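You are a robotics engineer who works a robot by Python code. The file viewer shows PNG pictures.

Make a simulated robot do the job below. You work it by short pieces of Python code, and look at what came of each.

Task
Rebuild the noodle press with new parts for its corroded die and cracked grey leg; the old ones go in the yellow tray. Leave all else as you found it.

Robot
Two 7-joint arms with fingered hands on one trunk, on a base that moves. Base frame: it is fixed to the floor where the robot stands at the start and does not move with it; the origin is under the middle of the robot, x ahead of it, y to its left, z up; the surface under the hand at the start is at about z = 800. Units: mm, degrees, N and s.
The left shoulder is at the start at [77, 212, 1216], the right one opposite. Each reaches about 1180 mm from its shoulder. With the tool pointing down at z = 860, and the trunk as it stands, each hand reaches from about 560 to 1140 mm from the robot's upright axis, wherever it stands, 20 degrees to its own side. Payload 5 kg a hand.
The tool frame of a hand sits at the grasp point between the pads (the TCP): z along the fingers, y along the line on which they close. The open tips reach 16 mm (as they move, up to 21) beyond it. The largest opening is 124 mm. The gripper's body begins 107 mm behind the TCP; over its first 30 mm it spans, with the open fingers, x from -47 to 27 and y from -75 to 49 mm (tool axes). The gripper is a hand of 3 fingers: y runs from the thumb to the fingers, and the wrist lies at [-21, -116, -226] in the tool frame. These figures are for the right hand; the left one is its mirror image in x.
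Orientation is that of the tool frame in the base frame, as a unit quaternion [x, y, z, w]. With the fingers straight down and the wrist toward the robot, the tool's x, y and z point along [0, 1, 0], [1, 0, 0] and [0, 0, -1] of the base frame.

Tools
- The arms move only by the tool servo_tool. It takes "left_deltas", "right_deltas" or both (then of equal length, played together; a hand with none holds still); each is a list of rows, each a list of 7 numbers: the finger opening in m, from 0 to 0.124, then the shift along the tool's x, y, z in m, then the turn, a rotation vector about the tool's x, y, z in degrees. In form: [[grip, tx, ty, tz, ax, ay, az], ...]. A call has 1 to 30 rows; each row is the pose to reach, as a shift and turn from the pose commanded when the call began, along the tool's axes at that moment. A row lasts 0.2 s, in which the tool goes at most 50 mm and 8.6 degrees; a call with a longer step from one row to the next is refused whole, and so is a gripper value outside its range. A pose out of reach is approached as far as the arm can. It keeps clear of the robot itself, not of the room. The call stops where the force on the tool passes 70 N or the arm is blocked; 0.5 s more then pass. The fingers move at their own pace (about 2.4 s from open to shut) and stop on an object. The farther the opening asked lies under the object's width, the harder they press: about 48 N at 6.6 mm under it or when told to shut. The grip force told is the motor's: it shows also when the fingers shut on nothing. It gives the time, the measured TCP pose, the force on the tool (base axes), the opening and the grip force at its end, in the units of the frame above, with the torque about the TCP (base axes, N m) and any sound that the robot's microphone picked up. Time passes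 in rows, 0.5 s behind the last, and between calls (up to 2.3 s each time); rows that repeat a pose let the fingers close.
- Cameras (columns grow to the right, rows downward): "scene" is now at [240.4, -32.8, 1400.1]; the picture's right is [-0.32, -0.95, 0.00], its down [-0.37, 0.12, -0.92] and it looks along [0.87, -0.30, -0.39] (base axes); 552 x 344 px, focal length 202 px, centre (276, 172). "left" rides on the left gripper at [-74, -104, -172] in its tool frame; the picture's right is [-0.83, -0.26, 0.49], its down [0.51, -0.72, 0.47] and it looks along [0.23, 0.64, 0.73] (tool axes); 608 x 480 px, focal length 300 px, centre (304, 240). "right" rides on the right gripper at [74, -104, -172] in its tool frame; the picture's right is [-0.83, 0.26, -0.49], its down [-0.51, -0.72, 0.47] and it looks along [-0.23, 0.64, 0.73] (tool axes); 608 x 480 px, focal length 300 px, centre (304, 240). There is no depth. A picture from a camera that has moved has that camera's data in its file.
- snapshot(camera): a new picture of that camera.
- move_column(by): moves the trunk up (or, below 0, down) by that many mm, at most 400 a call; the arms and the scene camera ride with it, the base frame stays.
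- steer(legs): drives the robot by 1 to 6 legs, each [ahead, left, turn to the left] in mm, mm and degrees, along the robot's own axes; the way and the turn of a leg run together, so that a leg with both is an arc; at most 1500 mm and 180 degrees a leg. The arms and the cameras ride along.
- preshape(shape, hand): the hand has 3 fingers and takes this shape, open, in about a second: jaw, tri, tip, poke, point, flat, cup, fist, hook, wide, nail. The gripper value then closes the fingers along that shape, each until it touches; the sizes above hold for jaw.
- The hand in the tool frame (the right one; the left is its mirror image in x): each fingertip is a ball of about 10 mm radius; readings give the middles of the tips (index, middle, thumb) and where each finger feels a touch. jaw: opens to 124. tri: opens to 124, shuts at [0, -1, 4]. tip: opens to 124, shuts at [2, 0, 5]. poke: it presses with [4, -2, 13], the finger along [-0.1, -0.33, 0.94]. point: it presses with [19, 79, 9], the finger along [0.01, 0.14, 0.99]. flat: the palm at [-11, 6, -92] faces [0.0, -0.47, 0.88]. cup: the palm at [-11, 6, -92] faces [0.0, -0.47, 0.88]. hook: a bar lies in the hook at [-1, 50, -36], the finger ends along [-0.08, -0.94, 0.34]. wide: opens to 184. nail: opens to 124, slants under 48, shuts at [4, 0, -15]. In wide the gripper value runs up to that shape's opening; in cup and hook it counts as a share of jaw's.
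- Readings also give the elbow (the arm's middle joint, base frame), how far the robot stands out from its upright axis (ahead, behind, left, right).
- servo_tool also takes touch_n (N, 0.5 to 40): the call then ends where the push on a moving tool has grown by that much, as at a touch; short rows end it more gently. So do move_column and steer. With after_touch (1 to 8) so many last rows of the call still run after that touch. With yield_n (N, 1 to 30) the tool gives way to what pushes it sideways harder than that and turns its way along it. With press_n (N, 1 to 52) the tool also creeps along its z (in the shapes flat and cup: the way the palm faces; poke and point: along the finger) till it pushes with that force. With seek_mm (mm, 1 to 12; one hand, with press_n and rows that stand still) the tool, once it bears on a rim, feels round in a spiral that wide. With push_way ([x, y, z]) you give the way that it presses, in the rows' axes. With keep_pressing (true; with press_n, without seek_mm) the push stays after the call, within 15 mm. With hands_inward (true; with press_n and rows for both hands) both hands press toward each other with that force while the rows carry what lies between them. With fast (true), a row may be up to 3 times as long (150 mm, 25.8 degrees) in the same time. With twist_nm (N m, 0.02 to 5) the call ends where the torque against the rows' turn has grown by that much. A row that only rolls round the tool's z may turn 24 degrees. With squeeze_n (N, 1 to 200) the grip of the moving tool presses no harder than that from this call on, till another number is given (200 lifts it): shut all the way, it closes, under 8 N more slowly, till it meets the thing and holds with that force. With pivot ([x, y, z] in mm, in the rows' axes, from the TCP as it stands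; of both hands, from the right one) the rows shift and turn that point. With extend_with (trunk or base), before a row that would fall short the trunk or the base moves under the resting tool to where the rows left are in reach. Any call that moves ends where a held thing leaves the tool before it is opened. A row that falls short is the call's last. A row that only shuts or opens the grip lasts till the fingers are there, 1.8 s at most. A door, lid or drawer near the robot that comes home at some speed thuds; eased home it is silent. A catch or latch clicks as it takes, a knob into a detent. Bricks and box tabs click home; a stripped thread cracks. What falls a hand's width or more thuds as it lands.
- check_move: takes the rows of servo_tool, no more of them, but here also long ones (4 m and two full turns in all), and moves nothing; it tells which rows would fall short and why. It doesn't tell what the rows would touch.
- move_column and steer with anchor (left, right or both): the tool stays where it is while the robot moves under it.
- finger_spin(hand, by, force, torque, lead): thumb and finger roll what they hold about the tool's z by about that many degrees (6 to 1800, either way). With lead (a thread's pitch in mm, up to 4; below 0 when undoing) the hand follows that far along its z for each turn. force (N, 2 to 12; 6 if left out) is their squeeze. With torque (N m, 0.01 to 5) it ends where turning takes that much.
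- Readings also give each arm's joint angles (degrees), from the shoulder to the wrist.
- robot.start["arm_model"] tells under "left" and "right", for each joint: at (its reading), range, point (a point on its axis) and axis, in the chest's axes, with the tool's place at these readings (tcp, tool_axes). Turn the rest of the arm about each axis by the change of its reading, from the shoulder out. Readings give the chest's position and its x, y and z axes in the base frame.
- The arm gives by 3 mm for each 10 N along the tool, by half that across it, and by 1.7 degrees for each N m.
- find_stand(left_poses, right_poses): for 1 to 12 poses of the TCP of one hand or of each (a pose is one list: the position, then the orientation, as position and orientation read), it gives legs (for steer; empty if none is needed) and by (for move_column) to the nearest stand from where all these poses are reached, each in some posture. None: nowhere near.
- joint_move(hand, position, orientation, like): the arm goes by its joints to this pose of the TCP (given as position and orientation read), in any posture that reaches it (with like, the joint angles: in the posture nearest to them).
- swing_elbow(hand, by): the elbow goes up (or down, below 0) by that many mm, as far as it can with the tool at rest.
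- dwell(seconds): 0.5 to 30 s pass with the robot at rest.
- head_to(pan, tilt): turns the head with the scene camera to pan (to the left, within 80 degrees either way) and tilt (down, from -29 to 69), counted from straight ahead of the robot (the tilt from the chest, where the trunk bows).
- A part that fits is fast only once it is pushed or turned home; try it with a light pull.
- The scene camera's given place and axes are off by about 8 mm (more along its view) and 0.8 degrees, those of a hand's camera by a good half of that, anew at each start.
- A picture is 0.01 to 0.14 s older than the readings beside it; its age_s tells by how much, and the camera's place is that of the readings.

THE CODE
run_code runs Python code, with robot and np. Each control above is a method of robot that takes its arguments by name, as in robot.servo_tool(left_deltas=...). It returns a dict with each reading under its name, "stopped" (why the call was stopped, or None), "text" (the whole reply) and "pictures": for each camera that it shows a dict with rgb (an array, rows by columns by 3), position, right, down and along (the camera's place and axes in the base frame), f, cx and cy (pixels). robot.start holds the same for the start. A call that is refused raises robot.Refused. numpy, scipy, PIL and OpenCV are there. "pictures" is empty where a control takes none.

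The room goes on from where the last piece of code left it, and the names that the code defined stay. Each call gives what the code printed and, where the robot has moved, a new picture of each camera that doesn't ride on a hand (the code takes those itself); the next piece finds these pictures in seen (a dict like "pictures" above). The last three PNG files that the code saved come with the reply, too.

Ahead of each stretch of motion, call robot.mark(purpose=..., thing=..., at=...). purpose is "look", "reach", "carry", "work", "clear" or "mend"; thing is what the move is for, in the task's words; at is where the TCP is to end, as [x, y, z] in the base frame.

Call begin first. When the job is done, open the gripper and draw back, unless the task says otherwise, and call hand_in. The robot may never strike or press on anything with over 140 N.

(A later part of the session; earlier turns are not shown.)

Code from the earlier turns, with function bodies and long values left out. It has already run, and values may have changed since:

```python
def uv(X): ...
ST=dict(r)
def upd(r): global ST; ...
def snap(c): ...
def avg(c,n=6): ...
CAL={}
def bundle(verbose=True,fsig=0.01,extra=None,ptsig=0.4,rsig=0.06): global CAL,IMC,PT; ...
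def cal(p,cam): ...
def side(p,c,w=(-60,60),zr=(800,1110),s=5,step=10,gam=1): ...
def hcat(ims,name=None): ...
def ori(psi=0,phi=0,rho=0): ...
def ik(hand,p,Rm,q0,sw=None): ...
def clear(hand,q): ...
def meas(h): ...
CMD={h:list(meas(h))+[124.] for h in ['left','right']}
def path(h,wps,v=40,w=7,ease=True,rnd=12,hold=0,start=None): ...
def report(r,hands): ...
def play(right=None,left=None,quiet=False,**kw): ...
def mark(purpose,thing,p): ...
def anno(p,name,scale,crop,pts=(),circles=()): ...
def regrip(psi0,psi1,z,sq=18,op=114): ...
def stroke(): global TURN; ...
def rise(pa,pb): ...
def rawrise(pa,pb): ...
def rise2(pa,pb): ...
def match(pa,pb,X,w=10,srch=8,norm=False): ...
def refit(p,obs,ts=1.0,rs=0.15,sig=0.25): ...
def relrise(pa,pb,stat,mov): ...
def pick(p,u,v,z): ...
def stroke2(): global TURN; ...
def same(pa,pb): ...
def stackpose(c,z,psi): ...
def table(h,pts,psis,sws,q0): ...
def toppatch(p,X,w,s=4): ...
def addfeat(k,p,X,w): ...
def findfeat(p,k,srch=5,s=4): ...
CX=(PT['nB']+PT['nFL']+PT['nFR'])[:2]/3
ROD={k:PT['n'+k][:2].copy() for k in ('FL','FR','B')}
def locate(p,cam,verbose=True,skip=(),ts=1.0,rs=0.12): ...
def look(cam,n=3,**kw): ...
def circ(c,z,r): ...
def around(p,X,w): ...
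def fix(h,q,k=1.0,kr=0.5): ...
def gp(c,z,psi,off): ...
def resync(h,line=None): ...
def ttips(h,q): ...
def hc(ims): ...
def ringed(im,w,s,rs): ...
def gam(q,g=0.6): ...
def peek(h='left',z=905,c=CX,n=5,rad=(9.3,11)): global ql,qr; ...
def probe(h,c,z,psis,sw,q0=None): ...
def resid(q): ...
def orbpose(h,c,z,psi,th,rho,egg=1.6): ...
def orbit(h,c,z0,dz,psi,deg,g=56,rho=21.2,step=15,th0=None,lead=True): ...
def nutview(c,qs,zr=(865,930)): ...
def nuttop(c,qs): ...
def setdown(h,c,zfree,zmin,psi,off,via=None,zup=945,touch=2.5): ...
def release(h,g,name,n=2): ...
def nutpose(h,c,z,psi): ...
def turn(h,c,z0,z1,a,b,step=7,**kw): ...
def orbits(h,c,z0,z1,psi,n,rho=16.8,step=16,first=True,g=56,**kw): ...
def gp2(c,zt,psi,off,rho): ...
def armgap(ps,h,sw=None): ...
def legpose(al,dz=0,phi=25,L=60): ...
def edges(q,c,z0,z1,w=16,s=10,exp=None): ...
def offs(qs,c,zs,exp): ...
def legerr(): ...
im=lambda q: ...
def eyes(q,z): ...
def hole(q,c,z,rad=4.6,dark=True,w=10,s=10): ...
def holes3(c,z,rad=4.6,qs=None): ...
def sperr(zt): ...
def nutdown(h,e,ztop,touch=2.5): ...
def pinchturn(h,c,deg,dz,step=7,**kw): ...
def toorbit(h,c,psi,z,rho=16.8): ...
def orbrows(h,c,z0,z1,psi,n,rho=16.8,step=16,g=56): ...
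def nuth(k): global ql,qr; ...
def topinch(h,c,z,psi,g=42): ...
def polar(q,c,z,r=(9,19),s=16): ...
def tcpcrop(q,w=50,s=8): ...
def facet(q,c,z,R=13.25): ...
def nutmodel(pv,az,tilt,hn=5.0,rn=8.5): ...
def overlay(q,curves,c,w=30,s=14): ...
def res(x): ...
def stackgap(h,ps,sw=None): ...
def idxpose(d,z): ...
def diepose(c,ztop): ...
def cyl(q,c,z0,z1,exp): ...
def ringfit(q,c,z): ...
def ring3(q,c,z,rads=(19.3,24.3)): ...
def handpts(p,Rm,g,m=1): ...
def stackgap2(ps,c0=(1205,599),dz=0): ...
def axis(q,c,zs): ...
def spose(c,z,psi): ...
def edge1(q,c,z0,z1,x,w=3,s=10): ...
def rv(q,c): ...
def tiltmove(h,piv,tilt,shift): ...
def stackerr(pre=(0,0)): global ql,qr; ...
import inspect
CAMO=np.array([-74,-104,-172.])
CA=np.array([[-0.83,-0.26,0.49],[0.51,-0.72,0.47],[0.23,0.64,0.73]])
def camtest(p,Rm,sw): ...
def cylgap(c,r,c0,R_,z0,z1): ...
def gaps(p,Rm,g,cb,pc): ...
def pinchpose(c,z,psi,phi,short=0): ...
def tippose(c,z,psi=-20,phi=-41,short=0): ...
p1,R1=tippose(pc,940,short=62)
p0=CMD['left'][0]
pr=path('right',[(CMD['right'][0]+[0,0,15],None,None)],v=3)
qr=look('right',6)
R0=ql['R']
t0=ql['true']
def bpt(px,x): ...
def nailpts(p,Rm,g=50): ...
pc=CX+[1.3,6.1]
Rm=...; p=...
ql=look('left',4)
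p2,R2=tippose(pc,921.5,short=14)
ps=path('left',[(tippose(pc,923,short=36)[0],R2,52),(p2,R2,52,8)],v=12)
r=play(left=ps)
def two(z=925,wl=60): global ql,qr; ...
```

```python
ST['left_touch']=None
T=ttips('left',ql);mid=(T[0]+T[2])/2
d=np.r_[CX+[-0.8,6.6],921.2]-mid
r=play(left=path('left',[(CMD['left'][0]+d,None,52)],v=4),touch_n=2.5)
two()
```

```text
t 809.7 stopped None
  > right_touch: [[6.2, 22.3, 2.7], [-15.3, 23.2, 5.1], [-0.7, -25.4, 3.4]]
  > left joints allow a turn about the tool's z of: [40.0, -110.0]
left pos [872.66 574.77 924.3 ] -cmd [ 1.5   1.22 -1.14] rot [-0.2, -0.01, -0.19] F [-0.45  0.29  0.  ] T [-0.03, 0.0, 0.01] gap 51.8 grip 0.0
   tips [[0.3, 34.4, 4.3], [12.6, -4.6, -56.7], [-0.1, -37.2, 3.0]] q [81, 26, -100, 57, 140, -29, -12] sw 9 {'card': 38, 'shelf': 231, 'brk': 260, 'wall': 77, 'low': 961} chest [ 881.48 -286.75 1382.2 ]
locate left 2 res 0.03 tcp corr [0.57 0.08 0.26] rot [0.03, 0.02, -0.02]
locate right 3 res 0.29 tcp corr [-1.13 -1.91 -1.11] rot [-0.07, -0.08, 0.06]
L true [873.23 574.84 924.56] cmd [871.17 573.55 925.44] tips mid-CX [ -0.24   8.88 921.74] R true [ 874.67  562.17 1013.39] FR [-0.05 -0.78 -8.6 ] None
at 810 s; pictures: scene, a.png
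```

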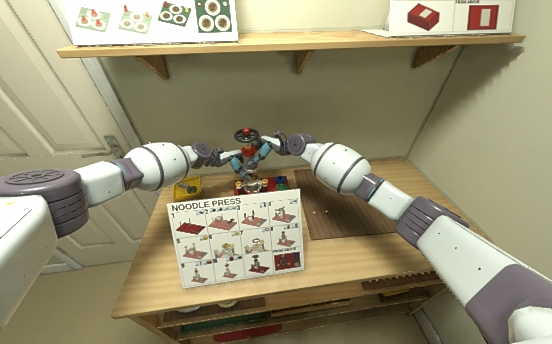

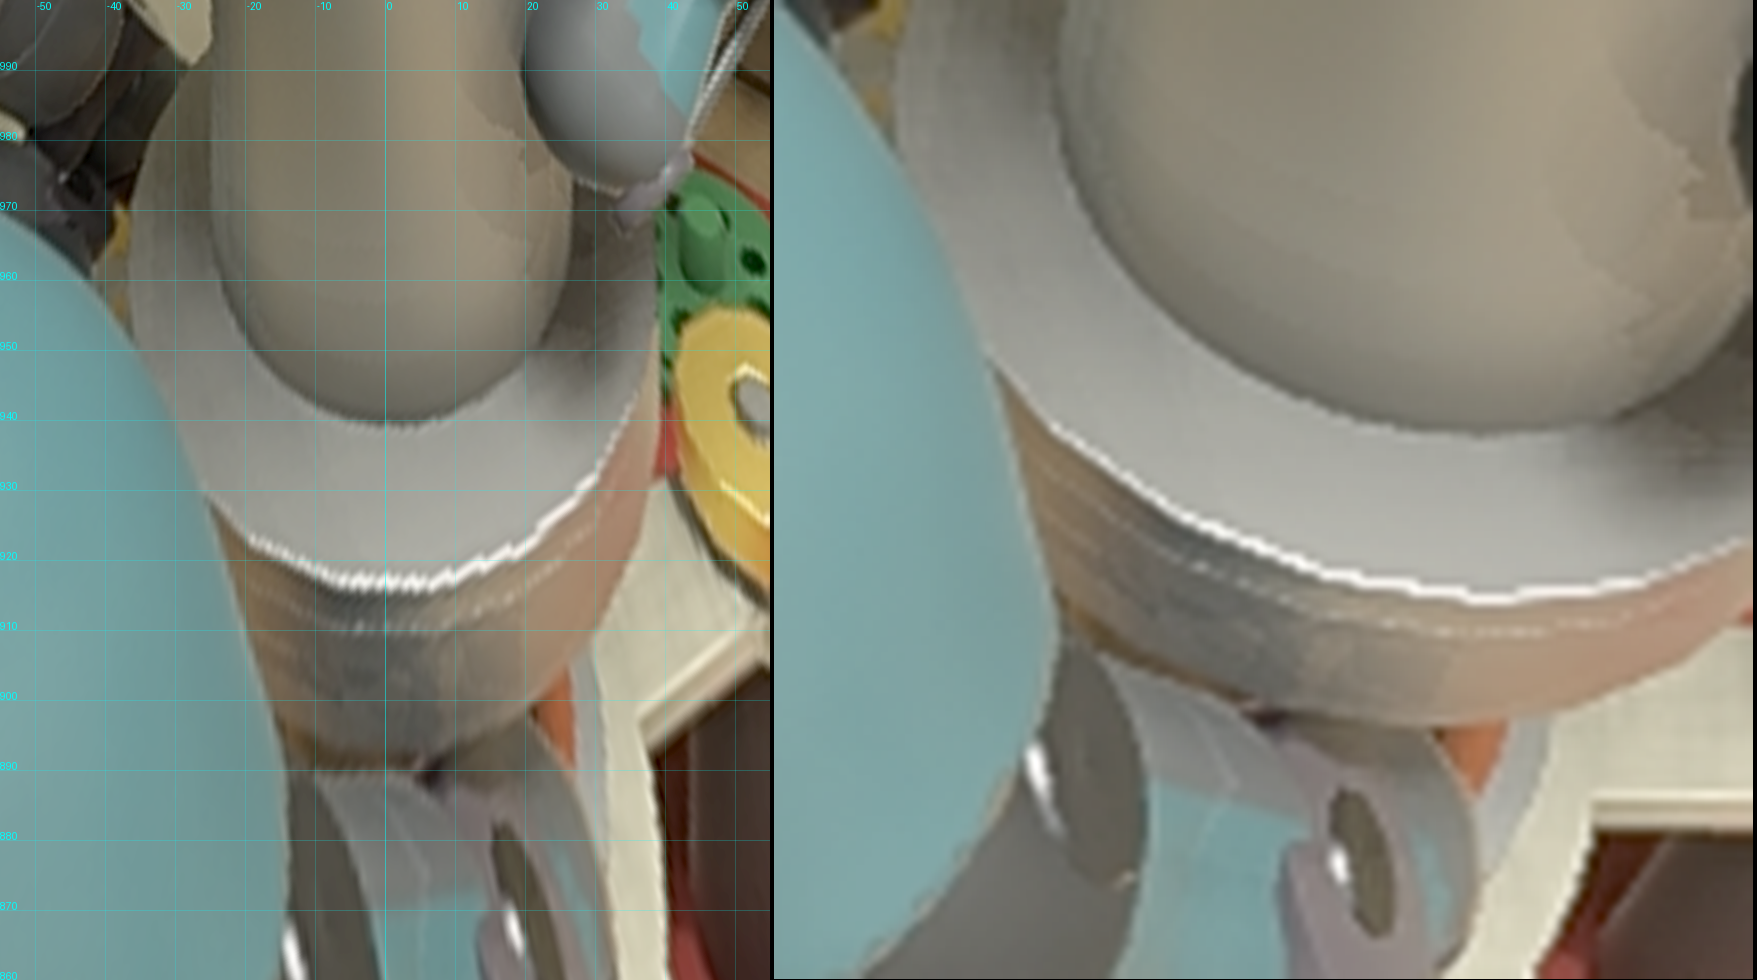

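```python
p=CMD['left'][0]+[-0.6,-3.2,-0.3];Rm=CMD['left'][1]
ps=path('left',[(p,None,46)],v=2)+[(p,Rm,0)]
r=play(left=ps,squeeze_n=4)
two()
```

```text
t 811.7 stopped None
  > left_touch: [[-0.7, 20.0, 5.2], -, [-0.3, -20.4, 4.6]]
  > right_touch: [[5.4, 24.1, 2.7], [-14.8, 22.3, 5.7], [-0.2, -25.1, 2.8]]
  > left joints allow a turn about the tool's z of: [40.0, -110.0]
left pos [871.82 569.1  923.1 ] -cmd [ 1.25 -1.25 -2.04] rot [-0.2, -0.01, -0.19] F [-0.14  0.88  0.4 ] T [0.03, -0.0, 0.0] gap 36.0 grip 3.8
   tips [[-0.5, 27.5, 4.9], [12.4, -4.9, -61.3], [0.1, -29.3, 3.6]] q [80, 26, -100, 58, 140, -29, -12] sw 9 {'card': 36, 'shelf': 234, 'brk': 263, 'wall': 81, 'low': 959} chest [ 881.56 -286.69 1382.2 ]
locate left 2 res 0.04 tcp corr [-0.26 -0.98 -0.16] rot [-0.06, 0.02, -0.01]
locate right 3 res 0.32 tcp corr [-1.08 -1.88 -1.08] rot [-0.08, -0.08, 0.05]
L true [871.56 568.12 922.94] cmd [870.57 570.35 925.14] tips mid-CX [ -1.16   2.41 919.87] R true [ 874.8   562.26 1013.52] FR [ 0.99 -0.52 -9.3 ] [[-0.7, 20.0, 5.2], None, [-0.3, -20.4, 4.6]]
at 812 s; pictures: scene, a.png
```

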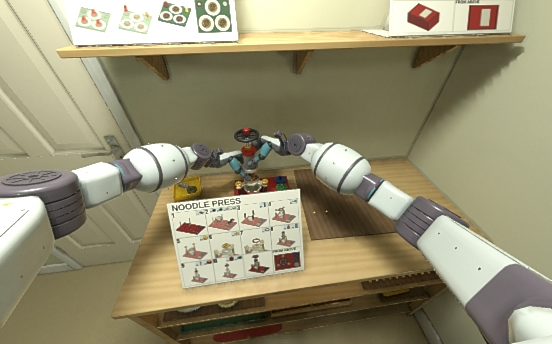

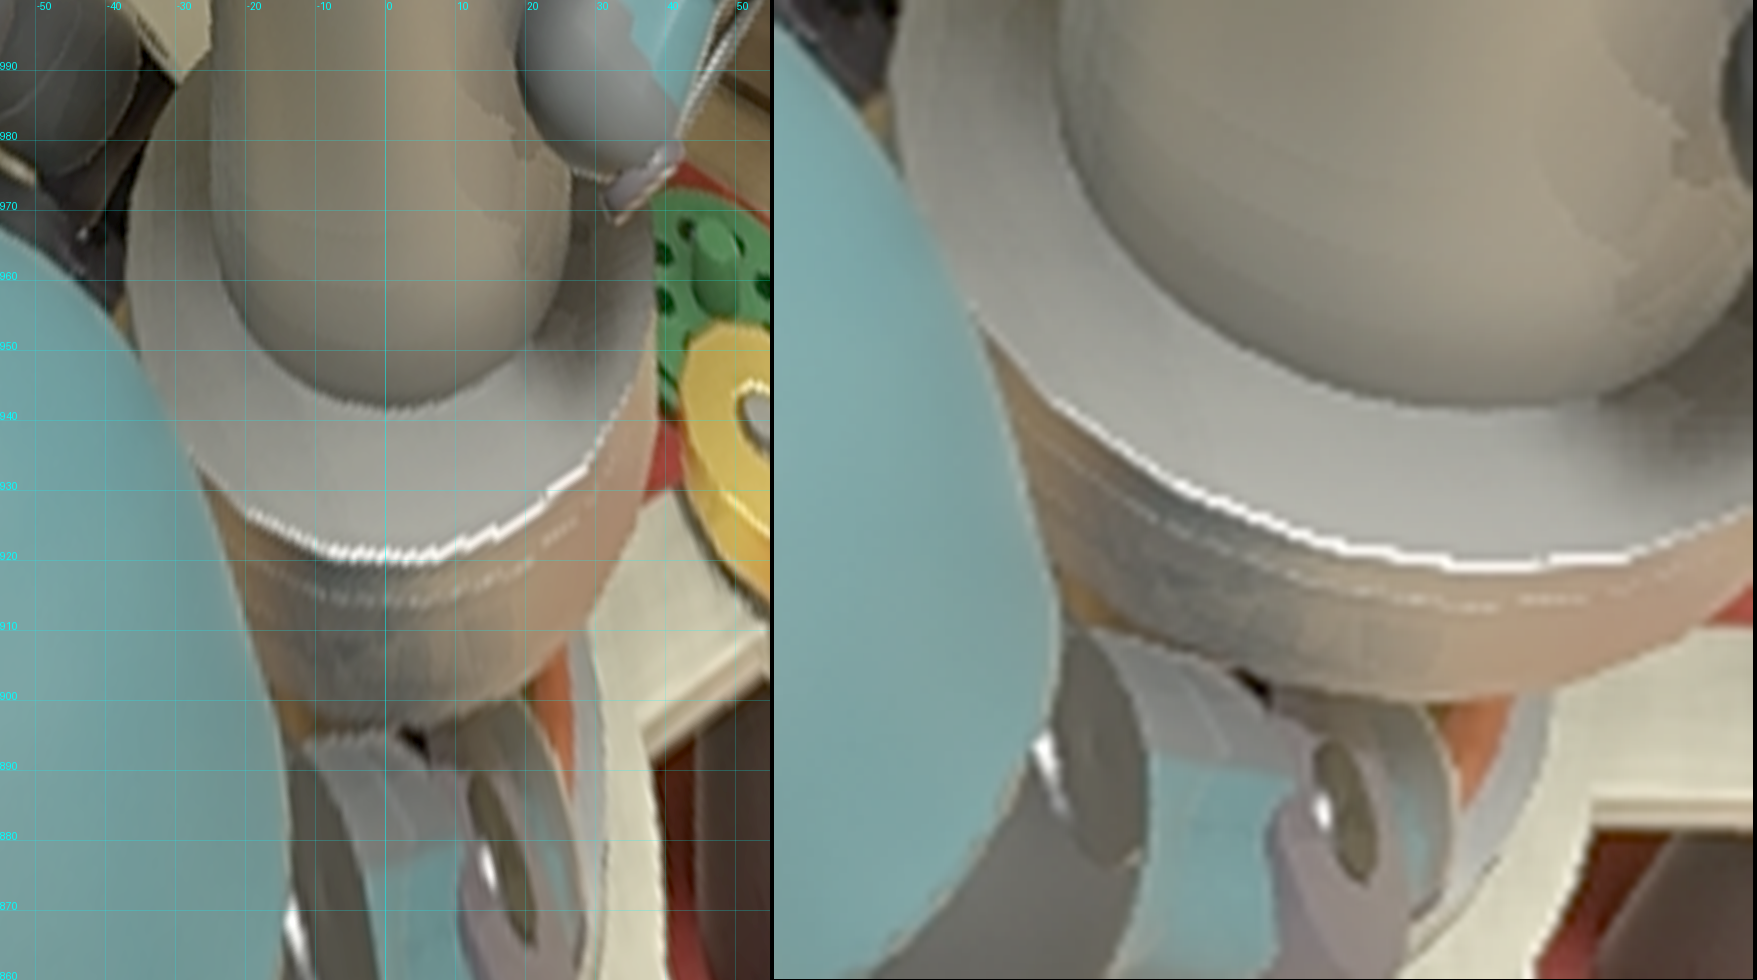

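```python
p=CMD['left'][0]+[-1.0,-2.4,0.4]
r=play(left=path('left',[(p,None,0)],v=1.2))
two()
print([ql['true']+ql['R']@np.array(t)-np.r_[CX,0] for t in ST['left_touch'] if t is not None])
```

```text
t 812.8 stopped None
  > left_touch: [[-1.0, 19.7, 4.8], -, [-0.5, -20.6, 4.1]]
  > right_touch: [[6.7, 24.2, 3.0], [-14.9, 22.1, 5.3], [-1.0, -24.9, 3.5]]
  > left joints allow a turn about the tool's z of: [40.0, -110.0]
left pos [872.   569.36 922.4 ] -cmd [ 2.44  1.41 -3.14] rot [-0.2, -0.01, -0.19] F [-0.77  0.55 -0.6 ] T [-0.01, 0.02, -0.02] gap 36.0 grip 3.6
   tips [[-0.5, 27.5, 4.9], [12.7, -4.0, -65.8], [0.1, -29.3, 3.6]] q [81, 27, -100, 58, 139, -28, -11] sw 9 {'card': 37, 'shelf': 233, 'brk': 263, 'wall': 82, 'low': 960} chest [ 881.42 -286.67 1382.2 ]
locate left 2 res 0.04 tcp corr [-1.35  0.82 -0.38] rot [-0.01, -0.06, 0.03]
locate right 3 res 0.30 tcp corr [-1.06 -1.82 -1.06] rot [-0.07, -0.08, 0.06]
L true [870.65 570.17 922.02] cmd [869.57 567.95 925.54] tips mid-CX [ -2.07   4.46 918.95] R true [ 874.74  562.27 1013.44] FR [ 0.29 -0.41 -7.5 ] [[-1.0, 19.7, 4.8], None, [-0.5, -20.6, 4.1]]
[array([  5.94,  23.46, 918.99]), array([ -8.75, -14.07, 919.32])]
at 813 s; pictures: scene, a.png
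```

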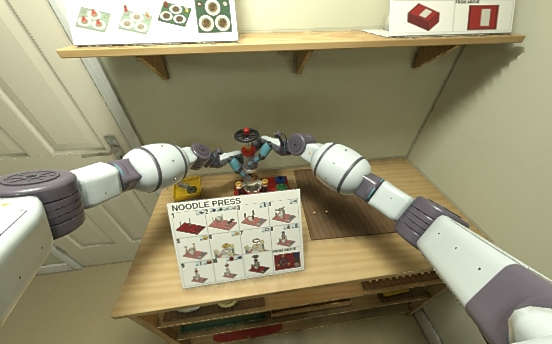

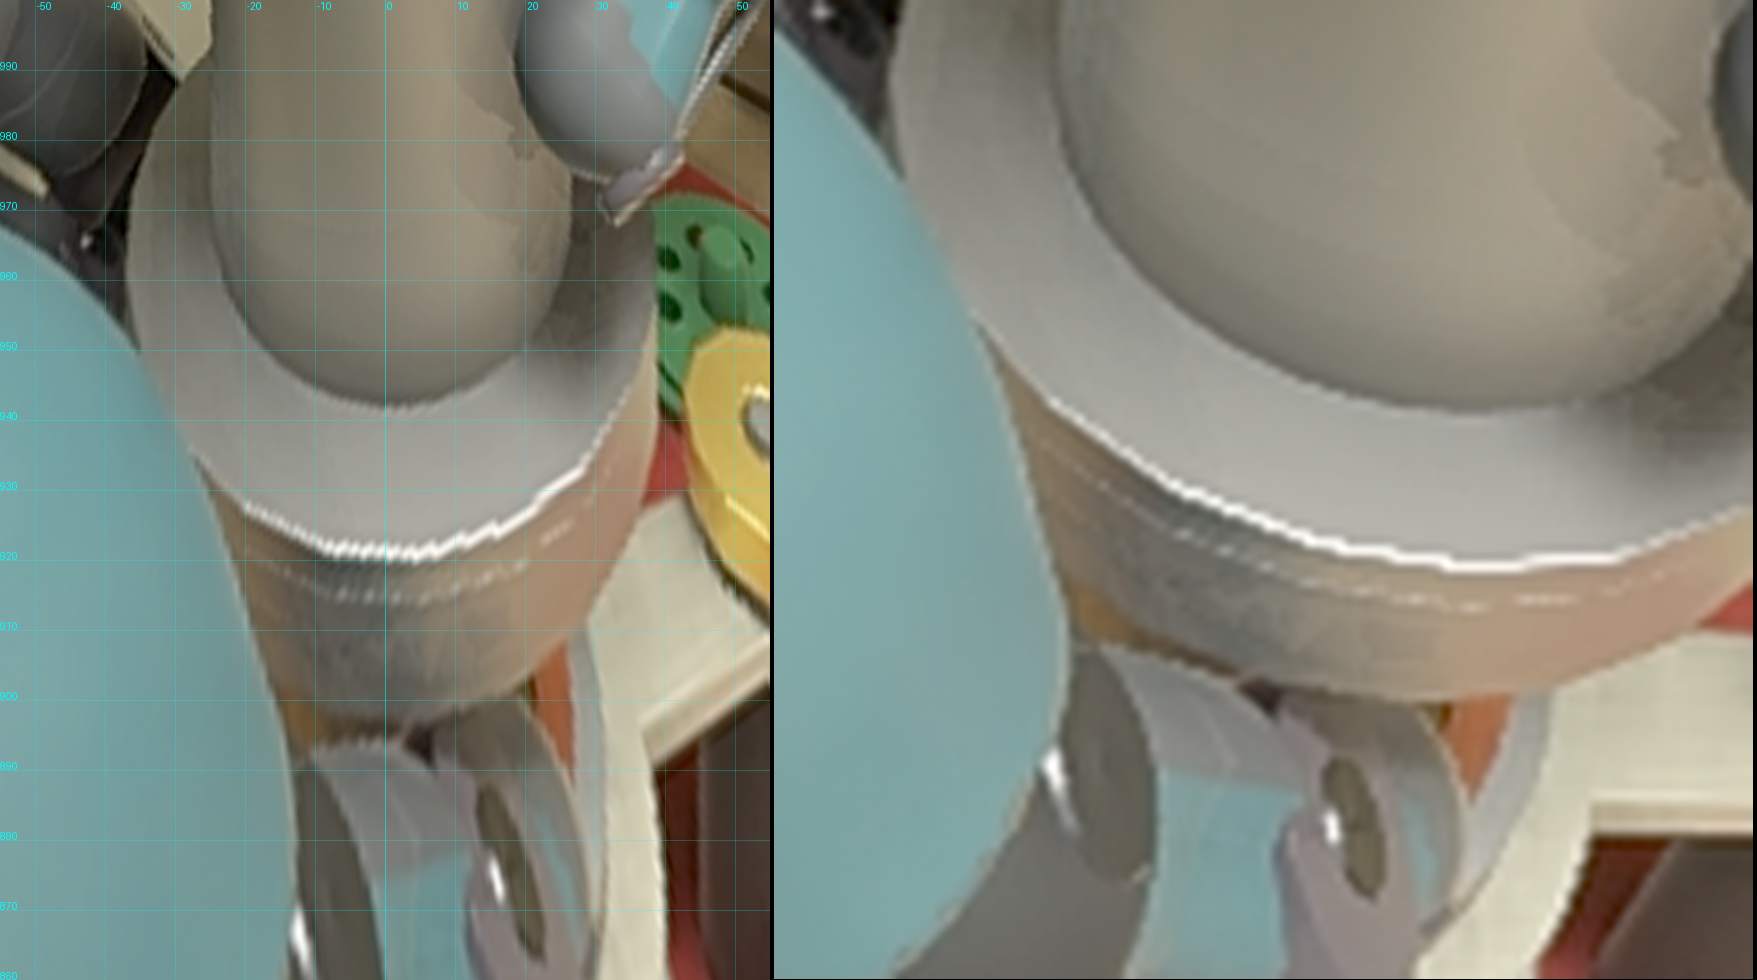

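```python
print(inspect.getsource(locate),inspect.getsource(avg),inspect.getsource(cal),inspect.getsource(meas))
for i in range(3):
    q=look('left',4);print(uv(q['position']),q['true'],uv(q['position'])-q['R']@CAMO,meas('left')[0])
hcat([anno(gam(q),None,2.5,(0,0,608,480))],'a.png')
```

```text
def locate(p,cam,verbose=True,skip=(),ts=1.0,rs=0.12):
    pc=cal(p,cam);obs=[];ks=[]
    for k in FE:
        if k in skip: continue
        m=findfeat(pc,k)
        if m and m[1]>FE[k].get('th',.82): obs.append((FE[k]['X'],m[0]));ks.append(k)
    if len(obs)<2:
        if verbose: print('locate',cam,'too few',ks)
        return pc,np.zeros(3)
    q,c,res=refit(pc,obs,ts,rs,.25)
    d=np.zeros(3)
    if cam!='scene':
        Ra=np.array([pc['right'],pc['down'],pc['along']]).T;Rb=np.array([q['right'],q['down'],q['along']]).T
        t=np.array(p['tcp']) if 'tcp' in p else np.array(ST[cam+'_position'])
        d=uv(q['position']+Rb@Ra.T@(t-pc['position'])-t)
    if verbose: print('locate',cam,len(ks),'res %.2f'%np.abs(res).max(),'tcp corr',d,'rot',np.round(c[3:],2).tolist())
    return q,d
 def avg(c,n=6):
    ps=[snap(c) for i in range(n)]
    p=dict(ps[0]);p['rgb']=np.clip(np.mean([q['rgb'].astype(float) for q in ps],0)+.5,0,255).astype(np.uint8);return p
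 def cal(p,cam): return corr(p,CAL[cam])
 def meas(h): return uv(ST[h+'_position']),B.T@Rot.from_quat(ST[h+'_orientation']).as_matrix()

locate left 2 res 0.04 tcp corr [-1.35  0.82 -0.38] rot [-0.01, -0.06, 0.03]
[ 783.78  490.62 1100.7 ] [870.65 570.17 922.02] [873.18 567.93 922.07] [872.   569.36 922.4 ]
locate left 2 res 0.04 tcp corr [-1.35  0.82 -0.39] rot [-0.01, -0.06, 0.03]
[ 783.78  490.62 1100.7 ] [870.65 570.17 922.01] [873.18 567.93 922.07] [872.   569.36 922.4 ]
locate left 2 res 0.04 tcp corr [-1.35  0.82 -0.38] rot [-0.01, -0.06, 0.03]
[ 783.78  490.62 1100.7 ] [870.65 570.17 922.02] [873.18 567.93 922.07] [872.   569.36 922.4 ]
at 813 s; pictures: a.png
```

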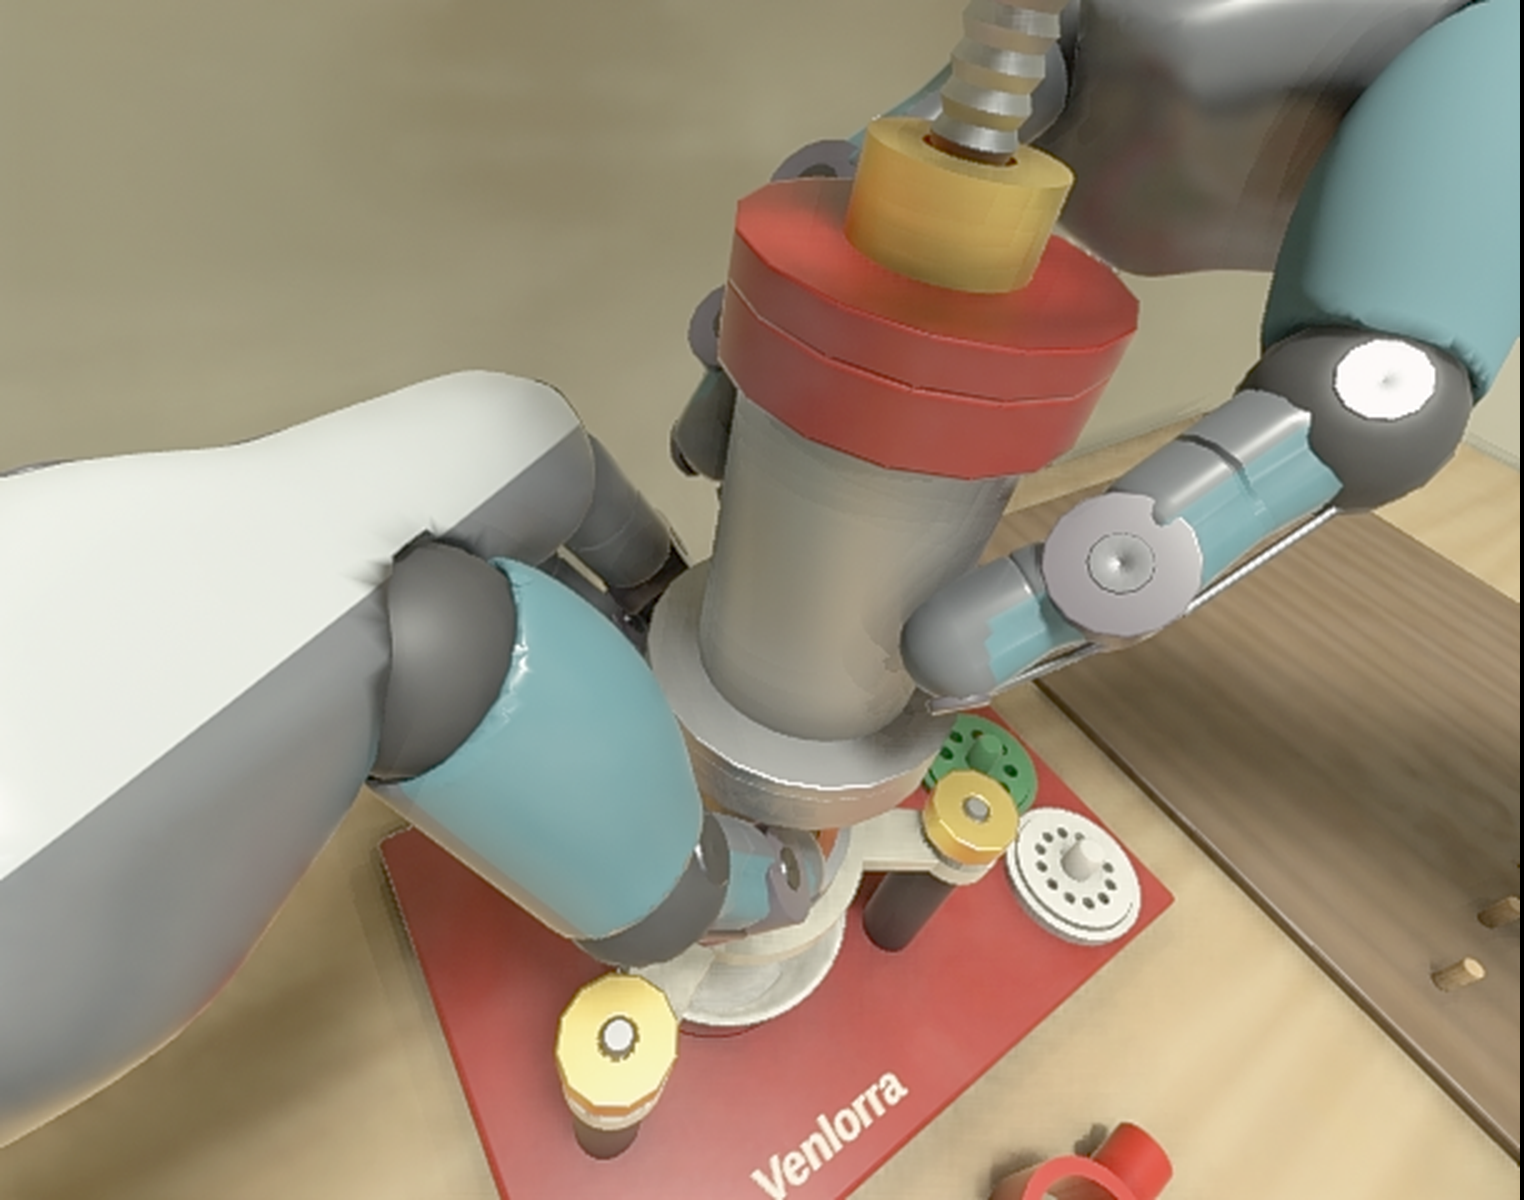

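```python
p=avg('left',2);Rm=meas('left')[1]
print('raw',Rm.T@(uv(p['position'])-meas('left')[0]),'cal',Rm.T@(uv(cal(p,'left')['position'])-meas('left')[0]),CAL['left'])
print(np.round(Rm.T@uv(p['along']),3),np.round(Rm.T@uv(p['right']),3))
for nm in ('l38','l39','l40','qS'):
    q=globals()[nm];print(nm,q['R'].T@(uv(q['position'])-q['true']))
print('now',ql['R'].T@(uv(ql['position'])-ql['true']))
print(hole(ql,ROD['FL'],905.5,4.1),hole(ql,ROD['FR'],905.5,4.1))
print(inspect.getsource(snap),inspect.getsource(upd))
r=robot.snapshot(camera='left');print({k:v for k,v in r.items() if k in('left_position','left_orientation')},ST['left_position'],ST['left_orientation'])
```

```text
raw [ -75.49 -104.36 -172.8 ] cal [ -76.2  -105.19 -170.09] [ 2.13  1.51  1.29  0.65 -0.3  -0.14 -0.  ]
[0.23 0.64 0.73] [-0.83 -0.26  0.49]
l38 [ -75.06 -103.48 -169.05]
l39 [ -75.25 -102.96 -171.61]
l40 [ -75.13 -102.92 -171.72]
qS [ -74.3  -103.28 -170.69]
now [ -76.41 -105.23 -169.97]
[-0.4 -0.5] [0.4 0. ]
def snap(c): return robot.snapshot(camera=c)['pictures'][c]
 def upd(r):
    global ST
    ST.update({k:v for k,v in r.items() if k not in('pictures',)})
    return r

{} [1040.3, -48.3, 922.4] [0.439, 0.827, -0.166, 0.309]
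at 813 s; pictures: none, as the robot has not moved
```

```python
MO={}
for h,x in (('left',-74),('right',74)):
    A=[q['R'].T@(uv(q['position'])-q['true']) for k,q in list(globals().items())+list(IMC.items()) if isinstance(q,dict) and 'true' in q and 'R' in q and 'rgb' in q]
    A=np.array([a for a in A if abs(a[0]-x)<10]);MO[h]=np.median(A,0);print(h,len(A),MO[h],A.std(0))
_look=look
def look(cam,n=3,**kw):
    q=_look(cam,n,**kw);q['true0']=q['true'];q['true']=uv(q['position'])-q['R']@MO[cam];return q
ql=look('left',4);cm=lambda:np.mean([ql['true']+ql['R']@np.array(t)-np.r_[CX,0] for t in ST['left_touch'] if t is not None],0)
print(cm())
p=CMD['left'][0]+[-0.6,-2.3,0.2]
r=play(left=path('left',[(p,None,0)],v=1.2))
two();print(cm(),hole(ql,ROD['FL'],905.5,4.1),hole(ql,ROD['FR'],905.5,4.1))
```

```text
left 37 [ -74.47 -103.9  -170.25] [0.88 0.89 0.95]
right 30 [  71.71 -107.29 -174.76] [0.98 0.84 1.07]
locate left 2 res 0.04 tcp corr [-1.35  0.82 -0.38] rot [-0.01, -0.06, 0.03]
[ -0.31   2.89 920.23]
t 814.2 stopped None
  > left_touch: [[-0.4, 20.5, 4.5], -, [-0.4, -19.9, 4.5]]
  > right_touch: [[6.7, 24.1, 3.6], [-14.7, 22.0, 5.7], [-1.1, -25.4, 3.0]]
  > left joints allow a turn about the tool's z of: [40.0, -110.0]
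left pos [871.43 565.37 924.2 ] -cmd [ 2.46 -0.28 -1.54] rot [-0.25, -0.16, -0.35] F [ 0.51 -0.37  0.8 ] T [0.01, -0.02, 0.01] gap 36.0 grip 4.4
   tips [[-0.5, 27.5, 4.9], [12.7, -4.0, -65.8], [0.1, -29.3, 3.6]] q [81, 27, -100, 59, 139, -28, -11] sw 9 {'card': 37, 'shelf': 233, 'brk': 263, 'wall': 84, 'low': 961} chest [ 881.56 -286.69 1382.2 ]
locate left 2 res 0.05 tcp corr [ 0.69 -0.14  0.31] rot [0.02, 0.03, -0.02]
locate right 3 res 0.33 tcp corr [-1.09 -1.89 -1.07] rot [-0.08, -0.08, 0.05]
L true [871.68 565.77 922.95] cmd [868.97 565.65 925.74] tips mid-CX [ -1.04   0.04 919.89] R true [ 875.87  564.29 1013.72] FR [ 0.23  0.54 -8.4 ] [[-0.4, 20.5, 4.5], None, [-0.4, -19.9, 4.5]]
[ -0.32   1.06 919.83] [-0.5 -0.3] [-0.4  0.4]
at 814 s; pictures: scene, a.png
```

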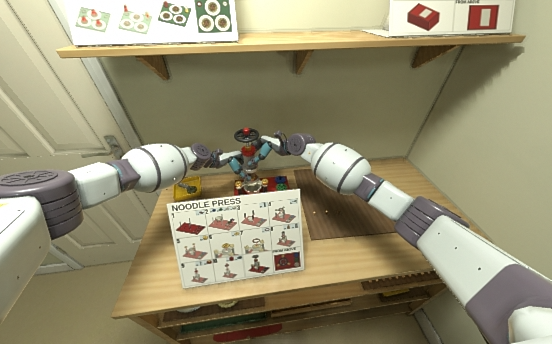

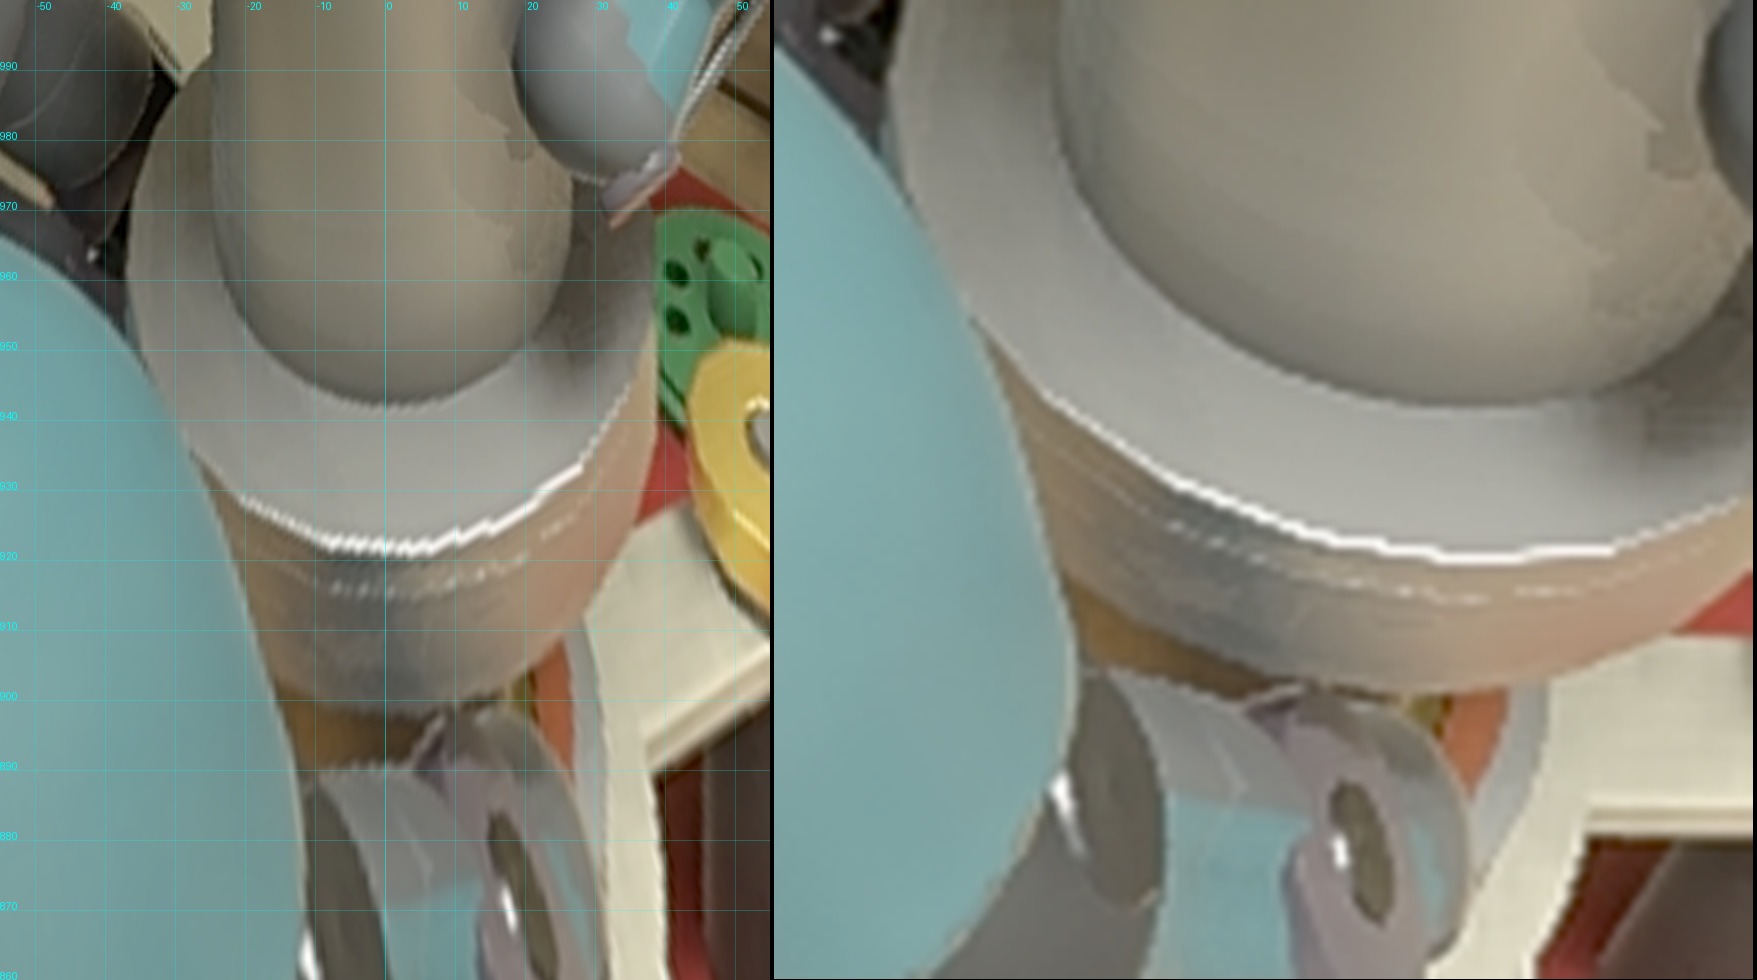

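```python
def viewtest(p,psi,phi,sw=15,rho=0):
    Rm=ori(psi,phi,rho);p=np.array(p,float);c=p+Rm@CAMO;d=CX-c[:2];o=[]
    for X in ((CX[0],CX[1],915),(CX[0],CX[1],965)):
        e=CA@(Rm.T@(np.array(X)-c));o.append((round(304+300*e[0]/e[2]),round(240+300*e[1]/e[2])))
    q,er=ik('left',p,Rm,ST['left_joint angles'],sw);n,cc,rr=nailpts(p,Rm,50)
    print(p,psi,phi,'az %.0f D %.0f el %.0f'%(np.degrees(np.arctan2(d[1],d[0])),np.linalg.norm(d),np.degrees(np.arctan2(c[2]-925,np.linalg.norm(d)))),o,round(er,1),clear('left',q),np.round(q).astype(int).tolist(),'handwall %.0f low %.0f'%((725-cc[:,1]-rr).min(),(cc[:,2]-rr).min()))
for p,psi,phi in (((770,620,860),-30,-30),((780,620,850),-45,-25),((790,625,850),-55,-15),((780,630,845),-65,-10),((770,640,845),-70,0),((770,625,845),-50,-10),((750,540,855),-35,0),((755,520,865),-35,-5),((760,510,870),-30,-10),((750,520,860),-45,-10)):
    viewtest(p,psi,phi)
```

```text
[770. 620. 860.] -30 -30 az 7 D 178 el 34 [(476, 208), (517, 136)] 0.0 {'card': 31, 'shelf': 248, 'brk': 240, 'wall': 29, 'low': 908} [77, 13, -104, 19, 153, -51, -43] handwall 35 low 845
[780. 620. 850.] -45 -25 az 4 D 173 el 33 [(440, 167), (465, 84)] 15.0 {'card': 30, 'shelf': 242, 'brk': 233, 'wall': 39, 'low': 908} [78, 7, -116, 9, 164, -58, -57] handwall 38 low 834
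[790. 625. 850.] -55 -15 az 8 D 156 el 35 [(408, 146), (409, 57)] 13.3 {'card': 37, 'shelf': 233, 'brk': 226, 'wall': 43, 'low': 914} [78, 5, -101, 9, 143, -58, -65] handwall 40 low 834
[780. 630. 845.] -65 -10 az 6 D 172 el 31 [(382, 111), (367, 20)] 19.7 {'card': 40, 'shelf': 231, 'brk': 224, 'wall': 51, 'low': 912} [78, 5, -101, 9, 141, -59, -75] handwall 40 low 829
[770. 640. 845.] -70 0 az 9 D 180 el 27 [(357, 79), (319, -11)] 10.3 {'card': 42, 'shelf': 228, 'brk': 222, 'wall': 49, 'low': 911} [78, 5, -101, 9, 139, -57, -84] handwall 47 low 829
[770. 625. 845.] -50 -10 az 14 D 162 el 32 [(417, 112), (412, 14)] 0.0 {'card': 40, 'shelf': 232, 'brk': 229, 'wall': 37, 'low': 907} [79, 10, -105, 17, 142, -52, -60] handwall 47 low 829
[750. 540. 855.] -35 0 az 51 D 196 el 28 [(328, 99), (289, 26)] 0.0 {'card': 28, 'shelf': 241, 'brk': 277, 'wall': 134, 'low': 919} [84, 34, -108, 73, 79, -27, 13] handwall 131 low 839
[755. 520. 865.] -35 -5 az 51 D 209 el 29 [(319, 119), (289, 54)] 0.0 {'card': 34, 'shelf': 241, 'brk': 277, 'wall': 149, 'low': 928} [85, 36, -108, 75, 86, -26, 9] handwall 149 low 849
[760. 510. 870.] -30 -10 az 52 D 210 el 31 [(329, 129), (307, 65)] 0.0 {'card': 35, 'shelf': 244, 'brk': 281, 'wall': 155, 'low': 932} [85, 37, -108, 77, 87, -25, 15] handwall 154 low 854
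[750. 520. 860.] -45 -10 az 41 D 224 el 28 [(302, 118), (276, 54)] 0.0 {'card': 46, 'shelf': 238, 'brk': 273, 'wall': 143, 'low': 922} [83, 34, -107, 67, 117, -31, -27] handwall 151 low 844
at 814 s; pictures: none, as the robot has not moved
```

```python
p,Rm=CMD['left'][:2];f=np.array([np.cos(np.radians(-20)),np.sin(np.radians(-20)),0])
pe=p-66*f+[0,8,-2]
mark('clear','plunger of the noodle press',pe)
ps=[(p,Rm,41),(p,Rm,45),(p,Rm,52),(p,Rm,54)]+path('left',[(p-30*f+[0,0,1],None,54),(pe,None,54)],v=12,start=[p,Rm,54])
r=play(left=ps);ST['left_touch']=None
qB_=look('left',10);qrB=look('right',10)
print(uv(qB_['position']),qrB['true'])
hcat([side(qB_,CX,w=(-45,45),zr=(865,1000),s=7,step=10,gam=.7),anno(gam(qB_),None,7,around(qB_,(CX[0],CX[1],935),68))],'a.png')
```

```text
t 818.1 stopped None
  > right_touch: [[6.8, 23.1, 2.9], [-15.6, 22.9, 4.9], [-0.8, -25.0, 3.8]]
  > left joints allow a turn about the tool's z of: [30.0, -100.0]
left pos [808.27 596.01 923.1 ] -cmd [ 1.32 -0.21 -0.64] rot [-0.2, -0.01, -0.19] F [-0.29 -0.45  0.1 ] T [-0.03, 0.03, -0.02] gap 52.8 grip 0.0
   tips [[-0.2, 36.3, 3.9], [13.2, -4.1, -57.2], [-0.3, -37.5, 3.4]] q [77, 27, -91, 49, 137, -38, -17] sw 2 {'card': 50, 'shelf': 240, 'brk': 238, 'wall': 55, 'low': 960} chest [ 881.26 -286.78 1382.2 ]
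locate left 3 res 0.03 tcp corr [ 0.08 -0.42  0.03] rot [-0.02, 0.02, -0.0]
locate right 2 res 0.15 tcp corr [ 0.07  0.05 -0.29] rot [-0.01, -0.01, -0.02]
[ 719.54  517.4  1100.78] [ 875.41  564.19 1014.26]
at 818 s; pictures: scene, a.png
```

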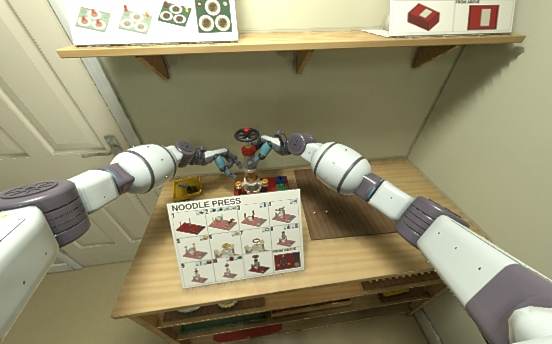

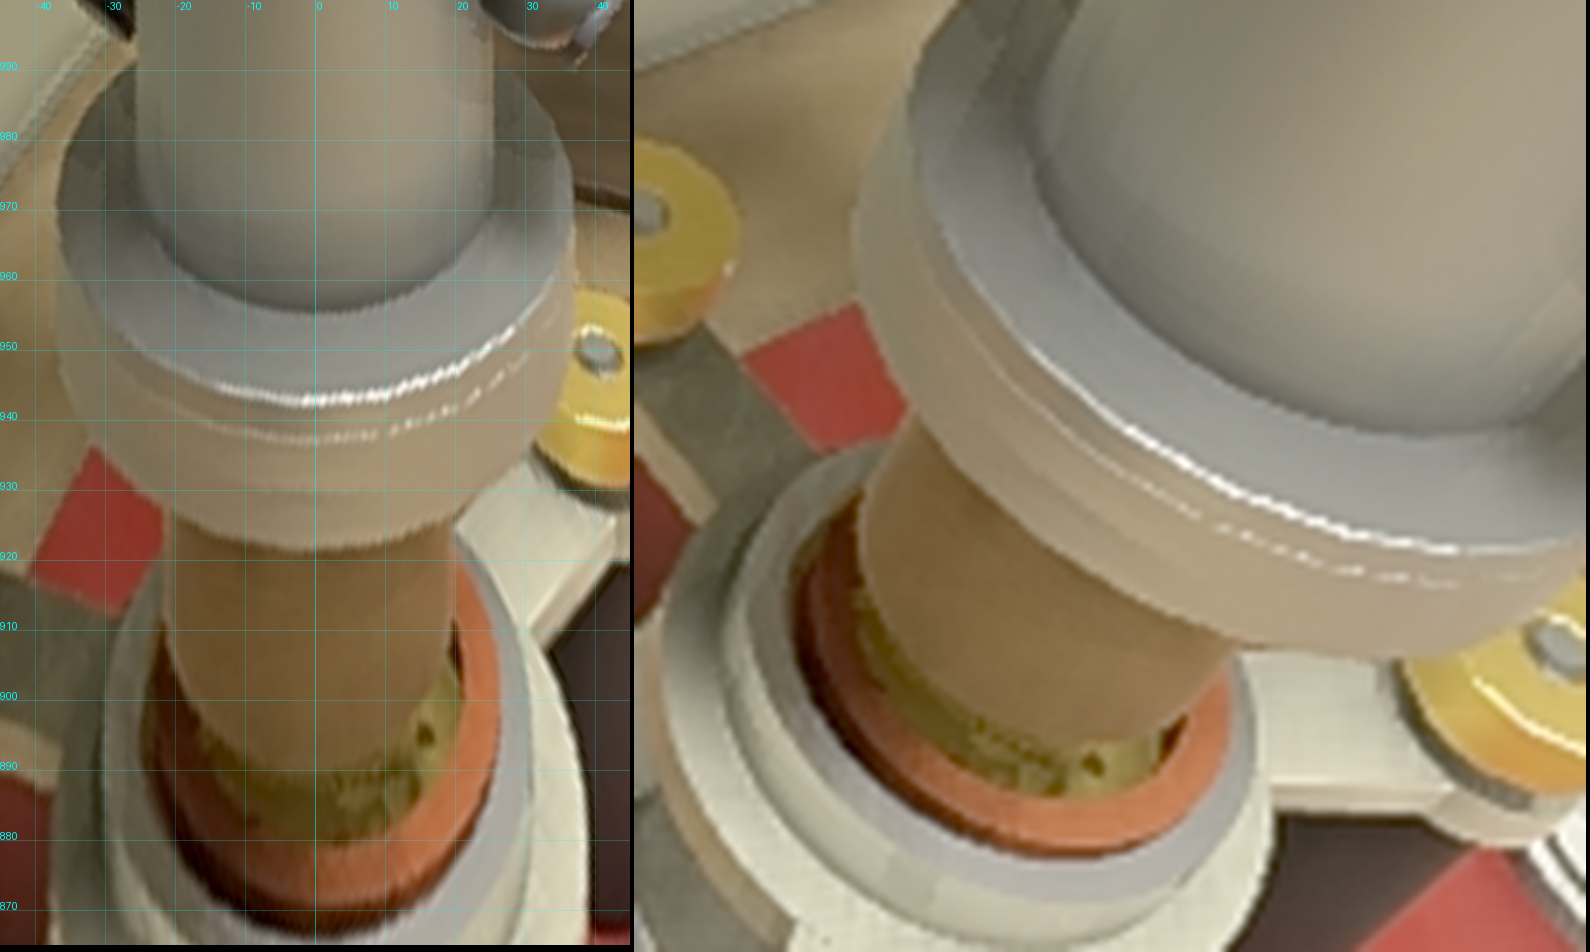

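```python
for sw in (10,25,40):
  for p,psi,phi in (((775,500,890),-10,0),((775,505,880),-18,0),((770,505,872),-22,0),((765,510,865),-25,0),((760,520,858),-28,0)):
    viewtest(p,psi,phi,sw)
  print()
for p,psi,rho in (((760,480,860),-25,10),((760,480,850),-25,20),((765,470,850),-30,20),((765,470,835),-30,25)):
    viewtest(p,psi,0,30,rho)
```

```text
[775. 500. 890.] -10 0 az 76 D 185 el 37 [(352, 145), (322, 88)] 0.0 {'card': 23, 'shelf': 249, 'brk': 287, 'wall': 173, 'low': 954} [85, 36, -105, 88, 44, -46, 66] handwall 161 low 874
[775. 505. 880.] -18 0 az 71 D 191 el 34 [(331, 139), (297, 81)] 0.0 {'card': 21, 'shelf': 252, 'brk': 289, 'wall': 168, 'low': 944} [84, 36, -104, 86, 48, -40, 54] handwall 158 low 864
[770. 505. 872.] -22 0 az 68 D 198 el 31 [(322, 128), (285, 67)] 0.0 {'card': 16, 'shelf': 257, 'brk': 293, 'wall': 168, 'low': 936} [83, 36, -104, 84, 51, -37, 48] handwall 160 low 856
[765. 510. 865.] -25 0 az 64 D 199 el 29 [(319, 118), (281, 54)] 0.0 {'card': 12, 'shelf': 259, 'brk': 295, 'wall': 163, 'low': 929} [82, 36, -104, 82, 55, -35, 41] handwall 156 low 849
[760. 520. 858.] -28 0 az 60 D 197 el 28 [(320, 109), (281, 40)] 0.0 {'card': 11, 'shelf': 259, 'brk': 294, 'wall': 153, 'low': 922} [82, 36, -103, 79, 60, -33, 33] handwall 147 low 842

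[775. 500. 890.] -10 0 az 76 D 185 el 37 [(352, 145), (322, 88)] 0.0 {'card': 23, 'shelf': 216, 'brk': 259, 'wall': 173, 'low': 954} [96, 32, -122, 88, 46, -39, 77] handwall 161 low 874
[775. 505. 880.] -18 0 az 71 D 191 el 34 [(331, 139), (297, 81)] 0.0 {'card': 30, 'shelf': 219, 'brk': 261, 'wall': 168, 'low': 944} [94, 32, -122, 86, 50, -32, 66] handwall 158 low 864
[770. 505. 872.] -22 0 az 68 D 198 el 31 [(322, 128), (285, 67)] 0.0 {'card': 32, 'shelf': 224, 'brk': 265, 'wall': 168, 'low': 936} [94, 33, -121, 84, 52, -29, 59] handwall 160 low 856
[765. 510. 865.] -25 0 az 64 D 199 el 29 [(319, 118), (281, 54)] 0.0 {'card': 34, 'shelf': 227, 'brk': 267, 'wall': 163, 'low': 929} [93, 33, -121, 82, 56, -27, 52] handwall 156 low 849
[760. 520. 858.] -28 0 az 60 D 197 el 28 [(320, 109), (281, 40)] 0.0 {'card': 33, 'shelf': 227, 'brk': 267, 'wall': 153, 'low': 922} [92, 32, -121, 79, 63, -24, 43] handwall 147 low 842

[775. 500. 890.] -10 0 az 76 D 185 el 37 [(352, 145), (322, 88)] 0.0 {'card': 23, 'shelf': 188, 'brk': 233, 'wall': 173, 'low': 954} [104, 25, -137, 88, 46, -31, 90] handwall 161 low 874
[775. 505. 880.] -18 0 az 71 D 191 el 34 [(331, 139), (297, 81)] 0.0 {'card': 30, 'shelf': 191, 'brk': 235, 'wall': 168, 'low': 944} [103, 26, -137, 86, 48, -25, 81] handwall 158 low 864
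[770. 505. 872.] -22 0 az 68 D 198 el 31 [(322, 128), (285, 67)] 0.0 {'card': 32, 'shelf': 196, 'brk': 239, 'wall': 168, 'low': 936} [102, 26, -137, 84, 49, -21, 75] handwall 160 low 856
[765. 510. 865.] -25 0 az 64 D 199 el 29 [(319, 118), (281, 54)] 0.0 {'card': 39, 'shelf': 198, 'brk': 240, 'wall': 163, 'low': 929} [101, 27, -137, 82, 53, -18, 68] handwall 156 low 849
[760. 520. 858.] -28 0 az 60 D 197 el 28 [(320, 109), (281, 40)] 0.0 {'card': 50, 'shelf': 199, 'brk': 240, 'wall': 153, 'low': 922} [100, 26, -136, 79, 61, -15, 56] handwall 147 low 842

[760. 480. 860.] -25 0 az 66 D 197 el 32 [(285, 85), (241, 17)] 0.0 {'card': 49, 'shelf': 205, 'brk': 246, 'wall': 178, 'low': 920} [97, 30, -127, 82, 74, -31, 41] handwall 180 low 839
[760. 480. 850.] -25 0 az 67 D 164 el 37 [(266, 57), (212, -27)] 0.0 {'card': 64, 'shelf': 192, 'brk': 230, 'wall': 163, 'low': 903} [95, 25, -125, 73, 91, -40, 26] handwall 170 low 823
[765. 470. 850.] -30 0 az 68 D 177 el 35 [(233, 67), (171, -9)] 0.0 {'card': 62, 'shelf': 194, 'brk': 232, 'wall': 175, 'low': 903} [95, 25, -126, 75, 92, -39, 22] handwall 183 low 823
[765. 470. 835.] -30 0 az 69 D 160 el 34 [(209, 40), (125, -58)] 0.0 {'card': 58, 'shelf': 198, 'brk': 235, 'wall': 168, 'low': 883} [93, 23, -125, 69, 97, -44, 17] handwall 177 low 806
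at 818 s; pictures: none, as the robot has not moved
```

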